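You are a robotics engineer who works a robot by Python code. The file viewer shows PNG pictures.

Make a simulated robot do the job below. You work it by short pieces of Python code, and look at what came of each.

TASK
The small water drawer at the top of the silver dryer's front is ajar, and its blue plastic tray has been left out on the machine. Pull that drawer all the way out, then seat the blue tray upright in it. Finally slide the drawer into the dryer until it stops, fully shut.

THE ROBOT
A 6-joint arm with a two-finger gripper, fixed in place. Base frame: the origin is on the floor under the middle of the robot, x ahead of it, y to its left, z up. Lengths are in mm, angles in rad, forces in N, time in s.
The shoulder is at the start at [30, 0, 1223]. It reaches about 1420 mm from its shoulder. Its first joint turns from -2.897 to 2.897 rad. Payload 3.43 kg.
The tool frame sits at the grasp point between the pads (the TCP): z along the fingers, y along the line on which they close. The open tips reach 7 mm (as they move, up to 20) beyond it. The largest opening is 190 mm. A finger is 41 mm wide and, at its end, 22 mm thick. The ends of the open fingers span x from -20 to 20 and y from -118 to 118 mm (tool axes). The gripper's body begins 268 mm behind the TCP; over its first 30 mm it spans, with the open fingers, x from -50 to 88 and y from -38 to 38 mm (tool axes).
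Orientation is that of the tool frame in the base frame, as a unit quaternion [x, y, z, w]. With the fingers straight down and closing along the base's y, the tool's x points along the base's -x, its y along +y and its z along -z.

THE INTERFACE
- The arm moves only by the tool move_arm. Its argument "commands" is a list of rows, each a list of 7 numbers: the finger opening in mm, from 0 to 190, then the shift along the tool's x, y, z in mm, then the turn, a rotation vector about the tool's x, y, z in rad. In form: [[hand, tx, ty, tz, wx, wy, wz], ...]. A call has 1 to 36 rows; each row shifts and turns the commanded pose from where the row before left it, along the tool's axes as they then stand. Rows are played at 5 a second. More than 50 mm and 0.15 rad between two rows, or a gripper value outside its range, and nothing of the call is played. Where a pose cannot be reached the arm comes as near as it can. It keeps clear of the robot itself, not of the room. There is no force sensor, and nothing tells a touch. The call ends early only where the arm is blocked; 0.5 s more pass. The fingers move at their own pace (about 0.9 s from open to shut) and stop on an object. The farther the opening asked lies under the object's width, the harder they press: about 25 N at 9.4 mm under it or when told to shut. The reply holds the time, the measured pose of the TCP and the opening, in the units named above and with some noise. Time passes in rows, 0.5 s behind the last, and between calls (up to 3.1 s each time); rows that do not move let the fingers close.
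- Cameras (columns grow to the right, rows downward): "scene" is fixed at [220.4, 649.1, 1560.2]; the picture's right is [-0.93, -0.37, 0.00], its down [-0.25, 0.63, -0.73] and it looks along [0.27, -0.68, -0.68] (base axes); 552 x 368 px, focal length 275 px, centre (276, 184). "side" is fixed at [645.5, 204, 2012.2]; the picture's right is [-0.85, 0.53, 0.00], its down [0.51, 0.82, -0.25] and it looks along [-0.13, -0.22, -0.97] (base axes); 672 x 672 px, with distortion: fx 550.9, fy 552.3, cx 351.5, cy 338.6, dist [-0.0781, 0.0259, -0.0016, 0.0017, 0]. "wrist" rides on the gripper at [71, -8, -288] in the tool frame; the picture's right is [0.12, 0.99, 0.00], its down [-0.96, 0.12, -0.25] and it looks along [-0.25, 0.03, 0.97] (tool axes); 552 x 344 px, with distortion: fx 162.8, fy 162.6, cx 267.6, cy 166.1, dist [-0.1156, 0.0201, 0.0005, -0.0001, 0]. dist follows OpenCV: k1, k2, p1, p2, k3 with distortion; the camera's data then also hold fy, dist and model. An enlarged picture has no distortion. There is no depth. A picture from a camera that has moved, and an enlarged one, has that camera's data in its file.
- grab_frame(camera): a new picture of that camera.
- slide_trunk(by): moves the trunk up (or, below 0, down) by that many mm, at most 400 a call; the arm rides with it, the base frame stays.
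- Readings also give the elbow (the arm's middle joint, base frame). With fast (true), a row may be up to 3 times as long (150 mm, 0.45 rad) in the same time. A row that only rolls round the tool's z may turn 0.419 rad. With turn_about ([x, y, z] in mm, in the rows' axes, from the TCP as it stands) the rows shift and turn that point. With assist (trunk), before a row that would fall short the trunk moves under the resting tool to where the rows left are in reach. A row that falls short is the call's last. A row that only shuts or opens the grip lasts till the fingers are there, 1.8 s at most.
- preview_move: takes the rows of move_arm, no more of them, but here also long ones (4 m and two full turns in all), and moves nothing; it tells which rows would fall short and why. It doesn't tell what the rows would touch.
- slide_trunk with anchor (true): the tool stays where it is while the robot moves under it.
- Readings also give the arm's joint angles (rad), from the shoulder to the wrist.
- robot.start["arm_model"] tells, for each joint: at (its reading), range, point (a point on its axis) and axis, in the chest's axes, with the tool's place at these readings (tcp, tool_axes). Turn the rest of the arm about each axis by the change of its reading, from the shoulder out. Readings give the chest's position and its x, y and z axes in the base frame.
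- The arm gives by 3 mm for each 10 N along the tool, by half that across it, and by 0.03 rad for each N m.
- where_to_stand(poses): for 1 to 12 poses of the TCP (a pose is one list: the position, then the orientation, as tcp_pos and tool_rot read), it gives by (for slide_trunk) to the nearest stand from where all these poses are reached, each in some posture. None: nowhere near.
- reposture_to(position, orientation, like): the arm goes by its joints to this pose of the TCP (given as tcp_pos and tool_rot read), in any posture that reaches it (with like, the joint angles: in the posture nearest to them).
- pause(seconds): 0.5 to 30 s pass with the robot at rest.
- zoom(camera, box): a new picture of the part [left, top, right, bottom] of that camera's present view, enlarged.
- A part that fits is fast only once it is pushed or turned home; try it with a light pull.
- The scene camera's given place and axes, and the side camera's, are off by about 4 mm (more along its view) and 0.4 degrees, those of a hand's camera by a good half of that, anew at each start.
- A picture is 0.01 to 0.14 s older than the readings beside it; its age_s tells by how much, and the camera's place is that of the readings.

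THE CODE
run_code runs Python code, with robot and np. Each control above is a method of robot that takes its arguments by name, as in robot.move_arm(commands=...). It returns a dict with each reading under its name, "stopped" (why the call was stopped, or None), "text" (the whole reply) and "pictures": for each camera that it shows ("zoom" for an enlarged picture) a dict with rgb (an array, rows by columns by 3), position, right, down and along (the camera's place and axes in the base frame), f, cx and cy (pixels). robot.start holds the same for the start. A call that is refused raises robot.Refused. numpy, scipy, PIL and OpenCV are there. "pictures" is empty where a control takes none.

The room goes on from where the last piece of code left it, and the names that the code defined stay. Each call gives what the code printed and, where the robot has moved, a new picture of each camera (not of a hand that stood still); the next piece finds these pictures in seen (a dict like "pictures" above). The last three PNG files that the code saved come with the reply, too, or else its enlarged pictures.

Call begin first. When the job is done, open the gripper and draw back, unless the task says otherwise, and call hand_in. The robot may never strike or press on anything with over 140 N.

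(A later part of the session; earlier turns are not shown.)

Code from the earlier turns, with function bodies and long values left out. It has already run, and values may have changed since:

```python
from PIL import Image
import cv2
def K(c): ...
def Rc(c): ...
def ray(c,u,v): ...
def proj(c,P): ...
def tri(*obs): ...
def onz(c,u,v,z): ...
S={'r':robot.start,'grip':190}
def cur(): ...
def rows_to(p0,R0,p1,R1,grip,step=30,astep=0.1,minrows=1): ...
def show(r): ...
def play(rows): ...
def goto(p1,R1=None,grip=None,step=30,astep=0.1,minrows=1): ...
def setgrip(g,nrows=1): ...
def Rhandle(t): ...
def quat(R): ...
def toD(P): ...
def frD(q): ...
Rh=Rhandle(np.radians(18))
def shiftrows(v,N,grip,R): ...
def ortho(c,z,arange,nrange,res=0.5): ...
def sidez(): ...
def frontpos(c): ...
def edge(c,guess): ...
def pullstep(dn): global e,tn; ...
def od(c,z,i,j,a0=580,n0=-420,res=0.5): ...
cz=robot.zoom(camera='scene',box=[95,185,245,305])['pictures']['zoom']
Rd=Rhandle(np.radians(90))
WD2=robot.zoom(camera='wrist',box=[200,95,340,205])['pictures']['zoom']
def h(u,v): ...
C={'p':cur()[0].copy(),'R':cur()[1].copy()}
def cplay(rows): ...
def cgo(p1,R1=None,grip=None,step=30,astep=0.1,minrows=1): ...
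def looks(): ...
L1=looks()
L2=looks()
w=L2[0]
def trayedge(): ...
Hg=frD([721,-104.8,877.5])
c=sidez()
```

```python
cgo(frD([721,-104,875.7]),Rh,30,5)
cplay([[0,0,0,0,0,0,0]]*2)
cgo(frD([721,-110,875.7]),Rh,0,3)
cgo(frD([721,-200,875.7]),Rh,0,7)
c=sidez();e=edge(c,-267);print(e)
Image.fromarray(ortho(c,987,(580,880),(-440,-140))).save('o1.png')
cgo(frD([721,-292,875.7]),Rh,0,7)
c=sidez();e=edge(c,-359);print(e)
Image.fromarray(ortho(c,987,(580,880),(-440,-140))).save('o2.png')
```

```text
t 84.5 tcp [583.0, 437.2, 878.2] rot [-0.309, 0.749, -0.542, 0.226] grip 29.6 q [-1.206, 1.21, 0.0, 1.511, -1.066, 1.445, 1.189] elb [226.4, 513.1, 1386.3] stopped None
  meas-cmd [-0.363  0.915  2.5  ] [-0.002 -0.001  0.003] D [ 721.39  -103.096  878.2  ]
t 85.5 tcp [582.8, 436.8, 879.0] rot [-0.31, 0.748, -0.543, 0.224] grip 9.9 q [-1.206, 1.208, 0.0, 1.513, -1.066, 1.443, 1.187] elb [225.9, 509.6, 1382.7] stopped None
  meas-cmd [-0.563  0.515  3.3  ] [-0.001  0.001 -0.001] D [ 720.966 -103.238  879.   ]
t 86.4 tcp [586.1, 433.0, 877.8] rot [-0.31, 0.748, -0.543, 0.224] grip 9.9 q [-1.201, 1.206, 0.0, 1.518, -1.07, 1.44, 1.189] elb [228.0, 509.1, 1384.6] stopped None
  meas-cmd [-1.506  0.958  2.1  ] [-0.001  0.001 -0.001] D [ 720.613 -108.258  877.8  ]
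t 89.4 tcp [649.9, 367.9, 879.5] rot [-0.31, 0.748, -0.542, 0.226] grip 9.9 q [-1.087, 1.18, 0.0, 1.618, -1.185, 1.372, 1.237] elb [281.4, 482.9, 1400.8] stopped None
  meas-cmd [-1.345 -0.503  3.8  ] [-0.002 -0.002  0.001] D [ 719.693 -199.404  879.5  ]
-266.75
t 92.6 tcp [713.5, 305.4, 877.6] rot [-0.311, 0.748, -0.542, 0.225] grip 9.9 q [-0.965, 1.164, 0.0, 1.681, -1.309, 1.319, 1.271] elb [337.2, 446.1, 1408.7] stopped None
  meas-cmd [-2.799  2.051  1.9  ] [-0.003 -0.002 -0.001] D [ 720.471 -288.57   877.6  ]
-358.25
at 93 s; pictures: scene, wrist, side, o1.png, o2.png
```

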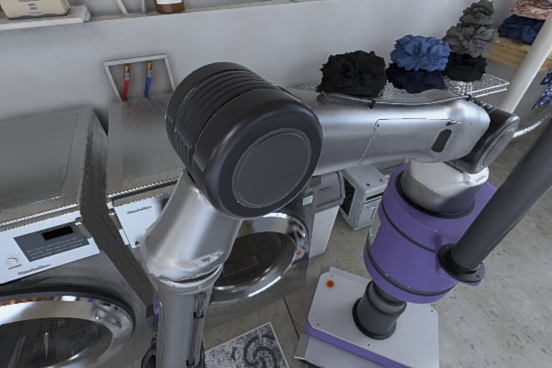

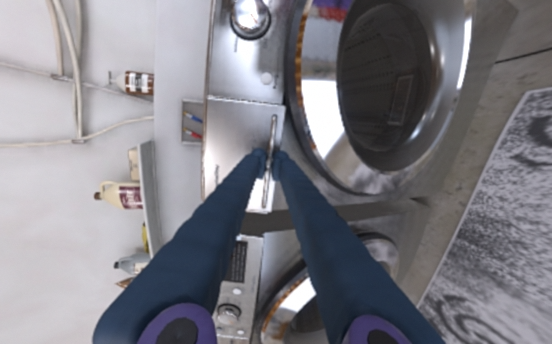

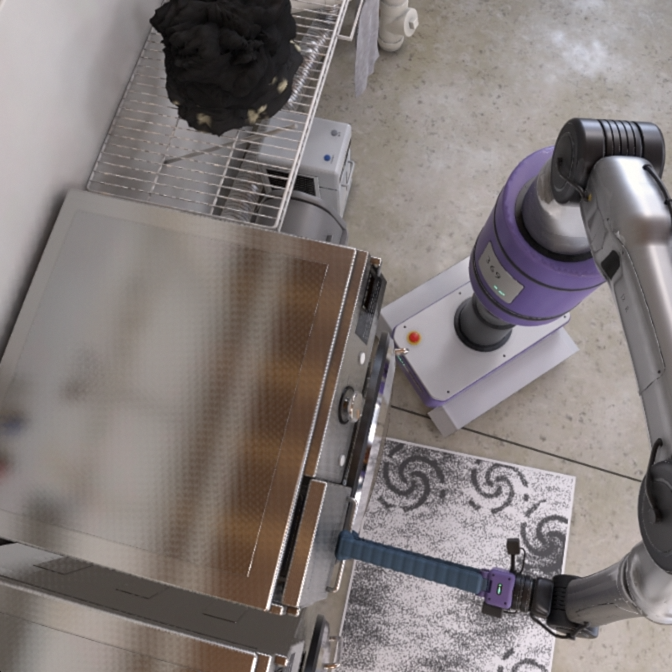

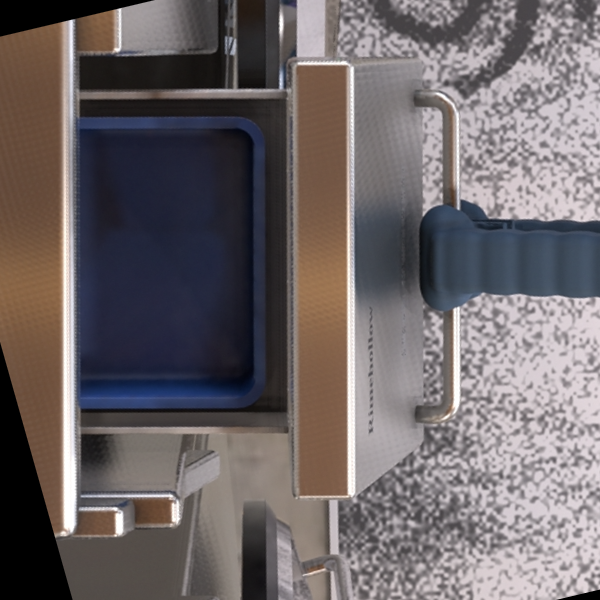

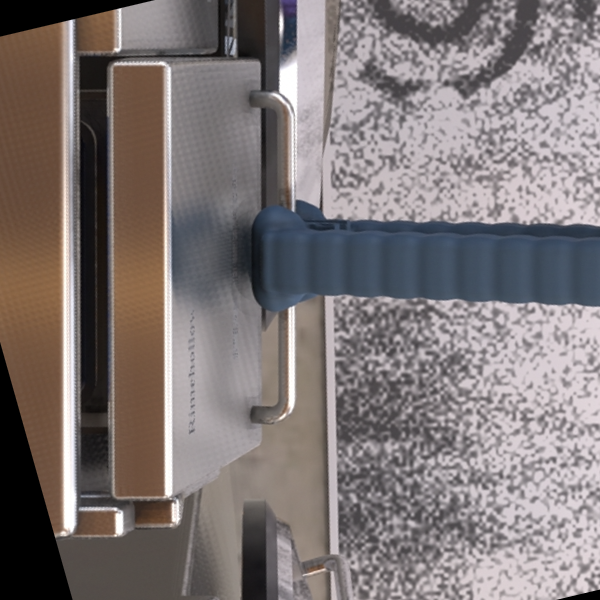

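```python
def edge2(c,ar):
    o=ortho(c,987,ar,(-394,-350),0.25).astype(float).mean(2).mean(0);nn=-394+np.arange(len(o))*.25
    g=np.gradient(cv2.GaussianBlur(o.reshape(-1,1),(1,5),1).ravel());return nn[np.argmax(g)]
print('panel',edge2(c,(590,603)),'drawer',edge2(c,(625,700)))
tn=-292;e=edge2(c,(625,700));still=0
for i in range(11):
    tn-=4
    cgo(frD([721,tn,875.7]),Rh,0,2.1)
    c=sidez();e1=edge2(c,(625,700));print('cmd',tn,'edge',e1)
    still=still+1 if e-e1<0.8 else 0
    e=e1
    if still>=2 or S['r']['stopped']:break
Image.fromarray(ortho(c,987,(580,880),(-440,-140))).save('o2.png')
```

```text
panel -380.75 drawer -358.25
t 93.3 tcp [716.4, 302.6, 878.2] rot [-0.31, 0.748, -0.542, 0.225] grip 9.9 q [-0.96, 1.164, 0.0, 1.682, -1.312, 1.319, 1.272] elb [339.5, 443.0, 1408.8] stopped None
  meas-cmd [-2.728  2.08   2.5  ] [-0.002 -0.001  0.   ] D [ 720.542 -292.601  878.2  ]
cmd -296 edge -362.0
t 94.2 tcp [720.4, 300.3, 877.6] rot [-0.31, 0.748, -0.542, 0.225] grip 9.9 q [-0.955, 1.164, 0.0, 1.684, -1.318, 1.318, 1.272] elb [339.0, 442.6, 1407.4] stopped None
  meas-cmd [-1.556  2.608  1.9  ] [-0.002 -0.001  0.   ] D [ 721.744 -297.056  877.6  ]
cmd -300 edge -366.0
t 94.7 tcp [722.1, 298.1, 878.4] rot [-0.31, 0.748, -0.542, 0.225] grip 9.9 q [-0.949, 1.164, 0.0, 1.686, -1.323, 1.316, 1.272] elb [346.5, 440.3, 1406.7] stopped None
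  meas-cmd [-2.684  3.236  2.7  ] [-0.002 -0.001  0.   ] D [ 721.39  -299.813  878.4  ]
cmd -304 edge -369.5
t 95.4 tcp [725.3, 294.7, 876.9] rot [-0.31, 0.748, -0.542, 0.225] grip 9.9 q [-0.942, 1.162, 0.0, 1.688, -1.328, 1.314, 1.274] elb [348.0, 434.8, 1409.5] stopped None
  meas-cmd [-2.313  2.665  1.2  ] [-0.002 -0.001  0.   ] D [ 721.249 -304.48   876.9  ]
cmd -308 edge -373.75
t 96.1 tcp [729.0, 291.2, 878.0] rot [-0.31, 0.748, -0.542, 0.225] grip 9.9 q [-0.935, 1.162, 0.0, 1.689, -1.335, 1.311, 1.276] elb [352.3, 436.2, 1407.2] stopped None
  meas-cmd [-1.441  1.993  2.3  ] [-0.002 -0.001  0.   ] D [ 721.39  -309.571  878.   ]
cmd -312 edge -379.0
t 96.8 tcp [730.5, 287.9, 877.4] rot [-0.31, 0.748, -0.542, 0.225] grip 9.9 q [-0.932, 1.162, 0.0, 1.691, -1.34, 1.309, 1.276] elb [354.3, 430.7, 1408.0] stopped None
  meas-cmd [-2.77   1.522  1.7  ] [-0.002 -0.001  0.   ] D [ 720.118 -312.965  877.4  ]
cmd -316 edge -382.0
t 97.4 tcp [730.9, 287.4, 877.4] rot [-0.31, 0.748, -0.542, 0.225] grip 9.9 q [-0.93, 1.162, 0.0, 1.689, -1.34, 1.309, 1.274] elb [354.3, 430.7, 1408.0] stopped None
  meas-cmd [-5.198  3.85   1.7  ] [-0.002 -0.001  0.   ] D [ 720.047 -313.602  877.4  ]
cmd -320 edge -383.0
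t 98.1 tcp [731.0, 287.4, 877.4] rot [-0.308, 0.748, -0.543, 0.224] grip 9.9 q [-0.929, 1.162, 0.0, 1.688, -1.339, 1.309, 1.272] elb [354.1, 432.5, 1409.1] stopped None
  meas-cmd [-7.927  6.679  1.7  ] [-0.001  0.003  0.002] D [ 720.118 -313.673  877.4  ]
cmd -324 edge -383.0
t 98.7 tcp [731.0, 287.4, 877.4] rot [-0.308, 0.749, -0.542, 0.224] grip 9.9 q [-0.929, 1.162, 0.0, 1.688, -1.337, 1.307, 1.271] elb [354.1, 432.5, 1409.1] stopped None
  meas-cmd [-10.755   9.507   1.7  ] [-0.003  0.003  0.003] D [ 720.118 -313.673  877.4  ]
cmd -328 edge -383.0
at 99 s; pictures: scene, wrist, side, o2.png
```

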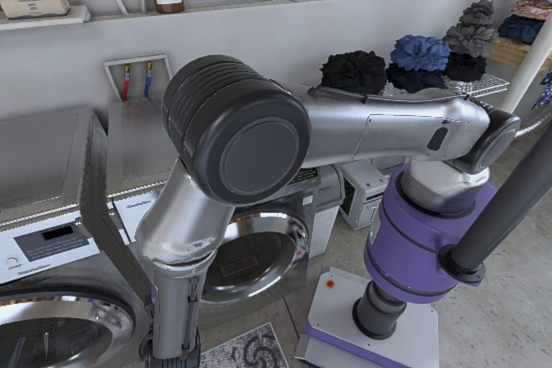

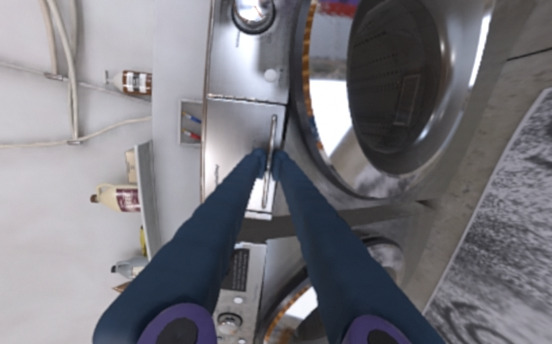

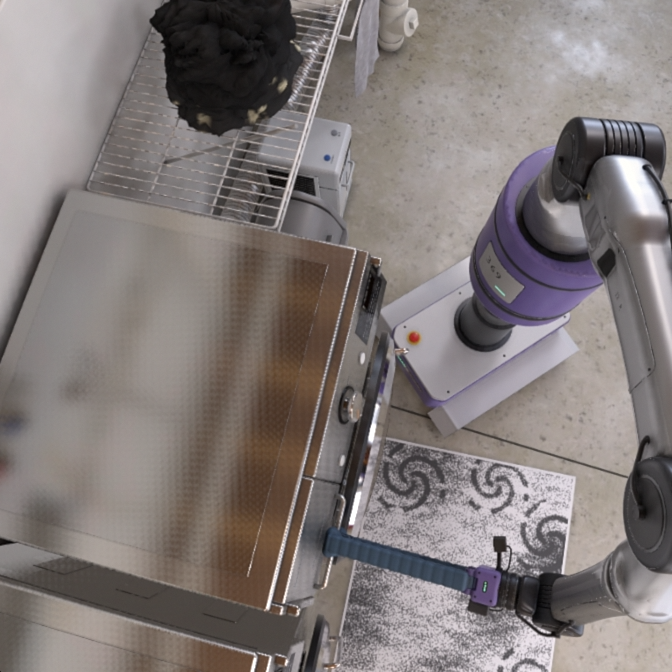

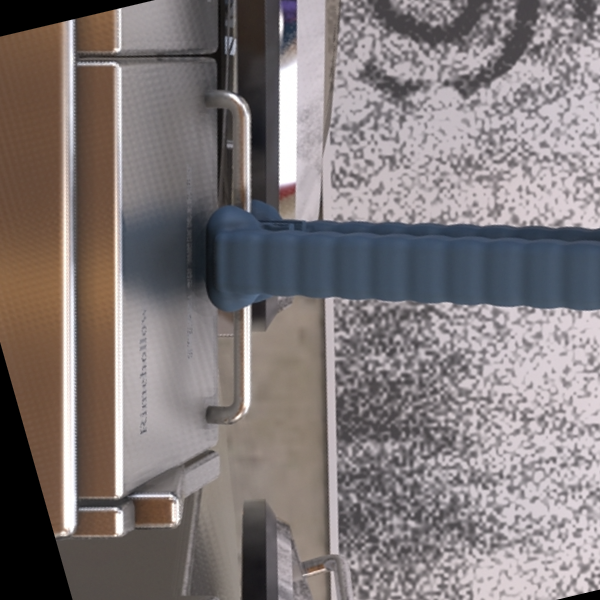

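```python
cgo(frD([720.5,-319,875.7]),Rh,0,4)
cplay([[36,0,0,0,0,0,0]]*2)
cgo(C['p']-Rh[:,2]*70,Rh,36,12)
cgo(frD([700,-120,1120]),Rhandle(np.radians(55)),60,30)
cgo(np.array([470,230,1260.]),Rd,190,30)
S['r']=robot.pause(seconds=2)
c=sidez();print('panel',edge2(c,(590,603)),'drawer',edge2(c,(625,700)))
Image.fromarray(ortho(c,987,(580,880),(-440,-140))).save('o2.png')
cz=robot.zoom(camera='scene',box=[95,135,335,275])['pictures']['zoom'];Image.fromarray(cz['rgb']).resize((1104,736),Image.BICUBIC).save('c.png')
```

```text
t 99.5 tcp [731.0, 287.4, 877.4] rot [-0.31, 0.749, -0.541, 0.224] grip 9.9 q [-0.93, 1.161, 0.0, 1.689, -1.339, 1.309, 1.274] elb [351.3, 435.9, 1408.5] stopped None
  meas-cmd [-4.037  3.497  1.7  ] [-0.006  0.     0.   ] D [ 720.118 -313.673  877.4  ]
t 100.3 tcp [734.0, 284.4, 877.1] rot [-0.31, 0.749, -0.541, 0.224] grip 35.7 q [-0.925, 1.161, 0.0, 1.695, -1.346, 1.306, 1.278] elb [353.3, 432.4, 1410.9] stopped None
  meas-cmd [-1.037  0.497  1.4  ] [-0.006  0.     0.   ] D [ 720.118 -317.915  877.1  ]
t 102.0 tcp [685.9, 332.0, 898.2] rot [-0.31, 0.748, -0.541, 0.225] grip 35.7 q [-1.018, 1.134, 0.0, 1.679, -1.25, 1.344, 1.244] elb [312.7, 454.9, 1427.0] stopped None
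  meas-cmd [-2.063  1.022  0.869] [-0.004 -0.002  0.001] D [ 719.764 -250.245  898.2  ]
t 104.2 tcp [578.5, 411.0, 1120.7] rot [-0.367, 0.881, -0.275, 0.116] grip 59.9 q [-0.99, 0.524, 0.0, 1.712, -0.665, 1.136, 0.56] elb [209.4, 272.2, 1693.2] stopped None
  meas-cmd [-1.328  0.878  0.7  ] [-0.005 -0.005 -0.002] D [ 699.682 -118.44  1120.7  ]
t 105.8 tcp [512.8, 306.1, 1203.1] rot [-0.38, 0.916, -0.116, 0.051] grip 189.9 q [-0.747, 0.199, 0.0, 1.871, -0.29, 1.075, 0.101] elb [146.5, 105.0, 1773.5] stopped None
  meas-cmd [ 42.8  76.1 -56.9] [ 0.254 -0.005 -0.001] D [ 579.05  -146.159 1203.1  ]
panel -380.75 drawer -383.0
at 108 s; pictures: scene, wrist, side, o2.png, c.png
```

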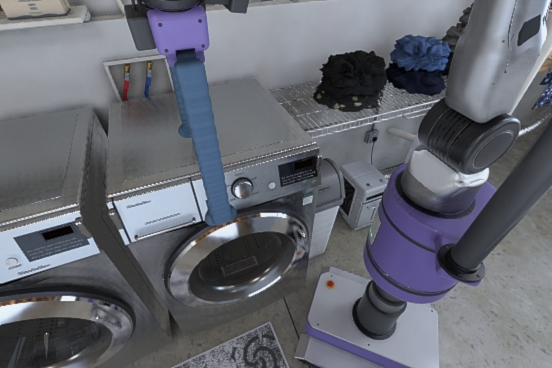

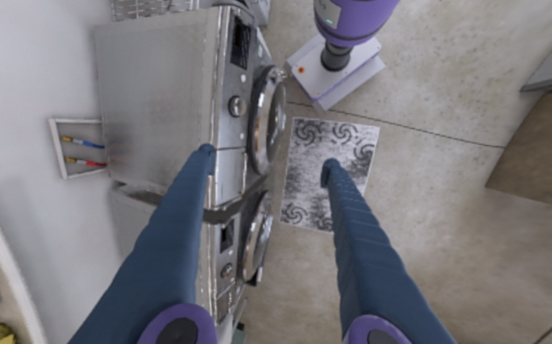

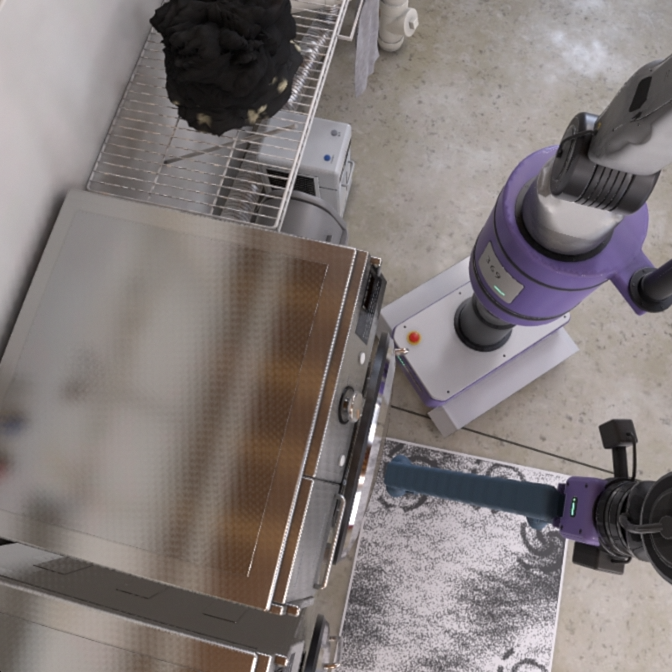

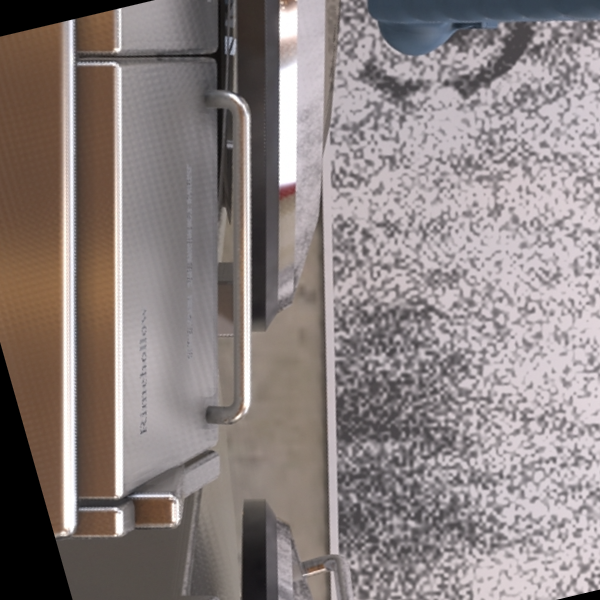

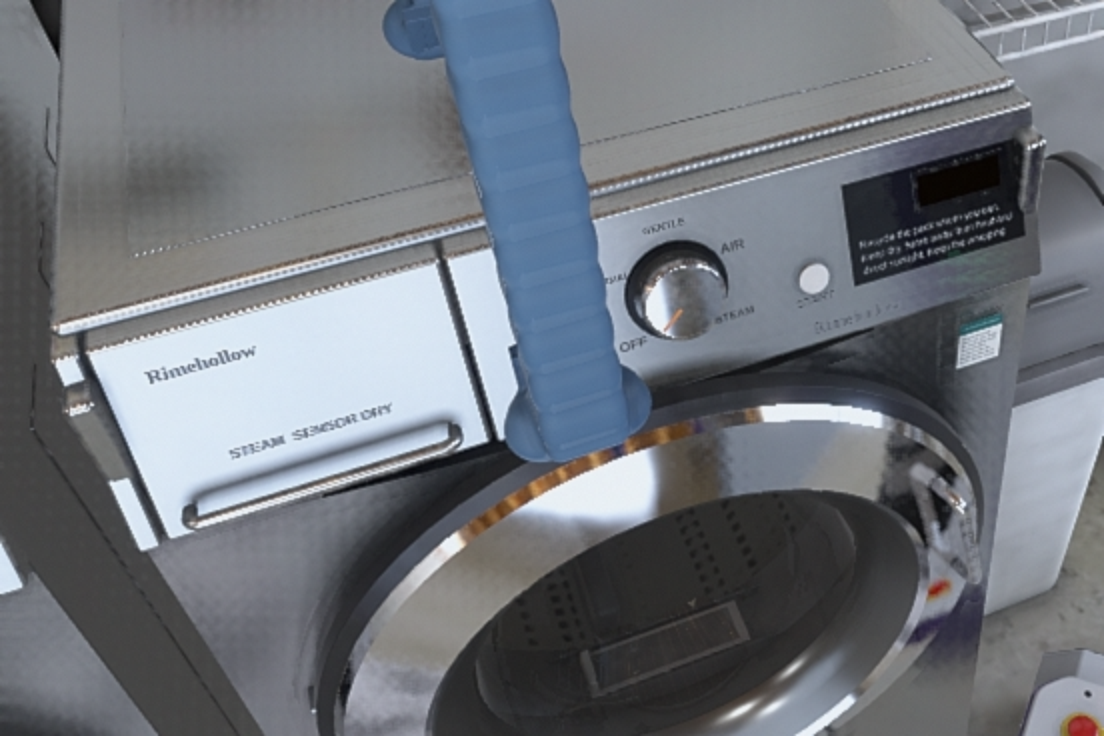

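Request:
hand_in()

```text
Handed in.
```

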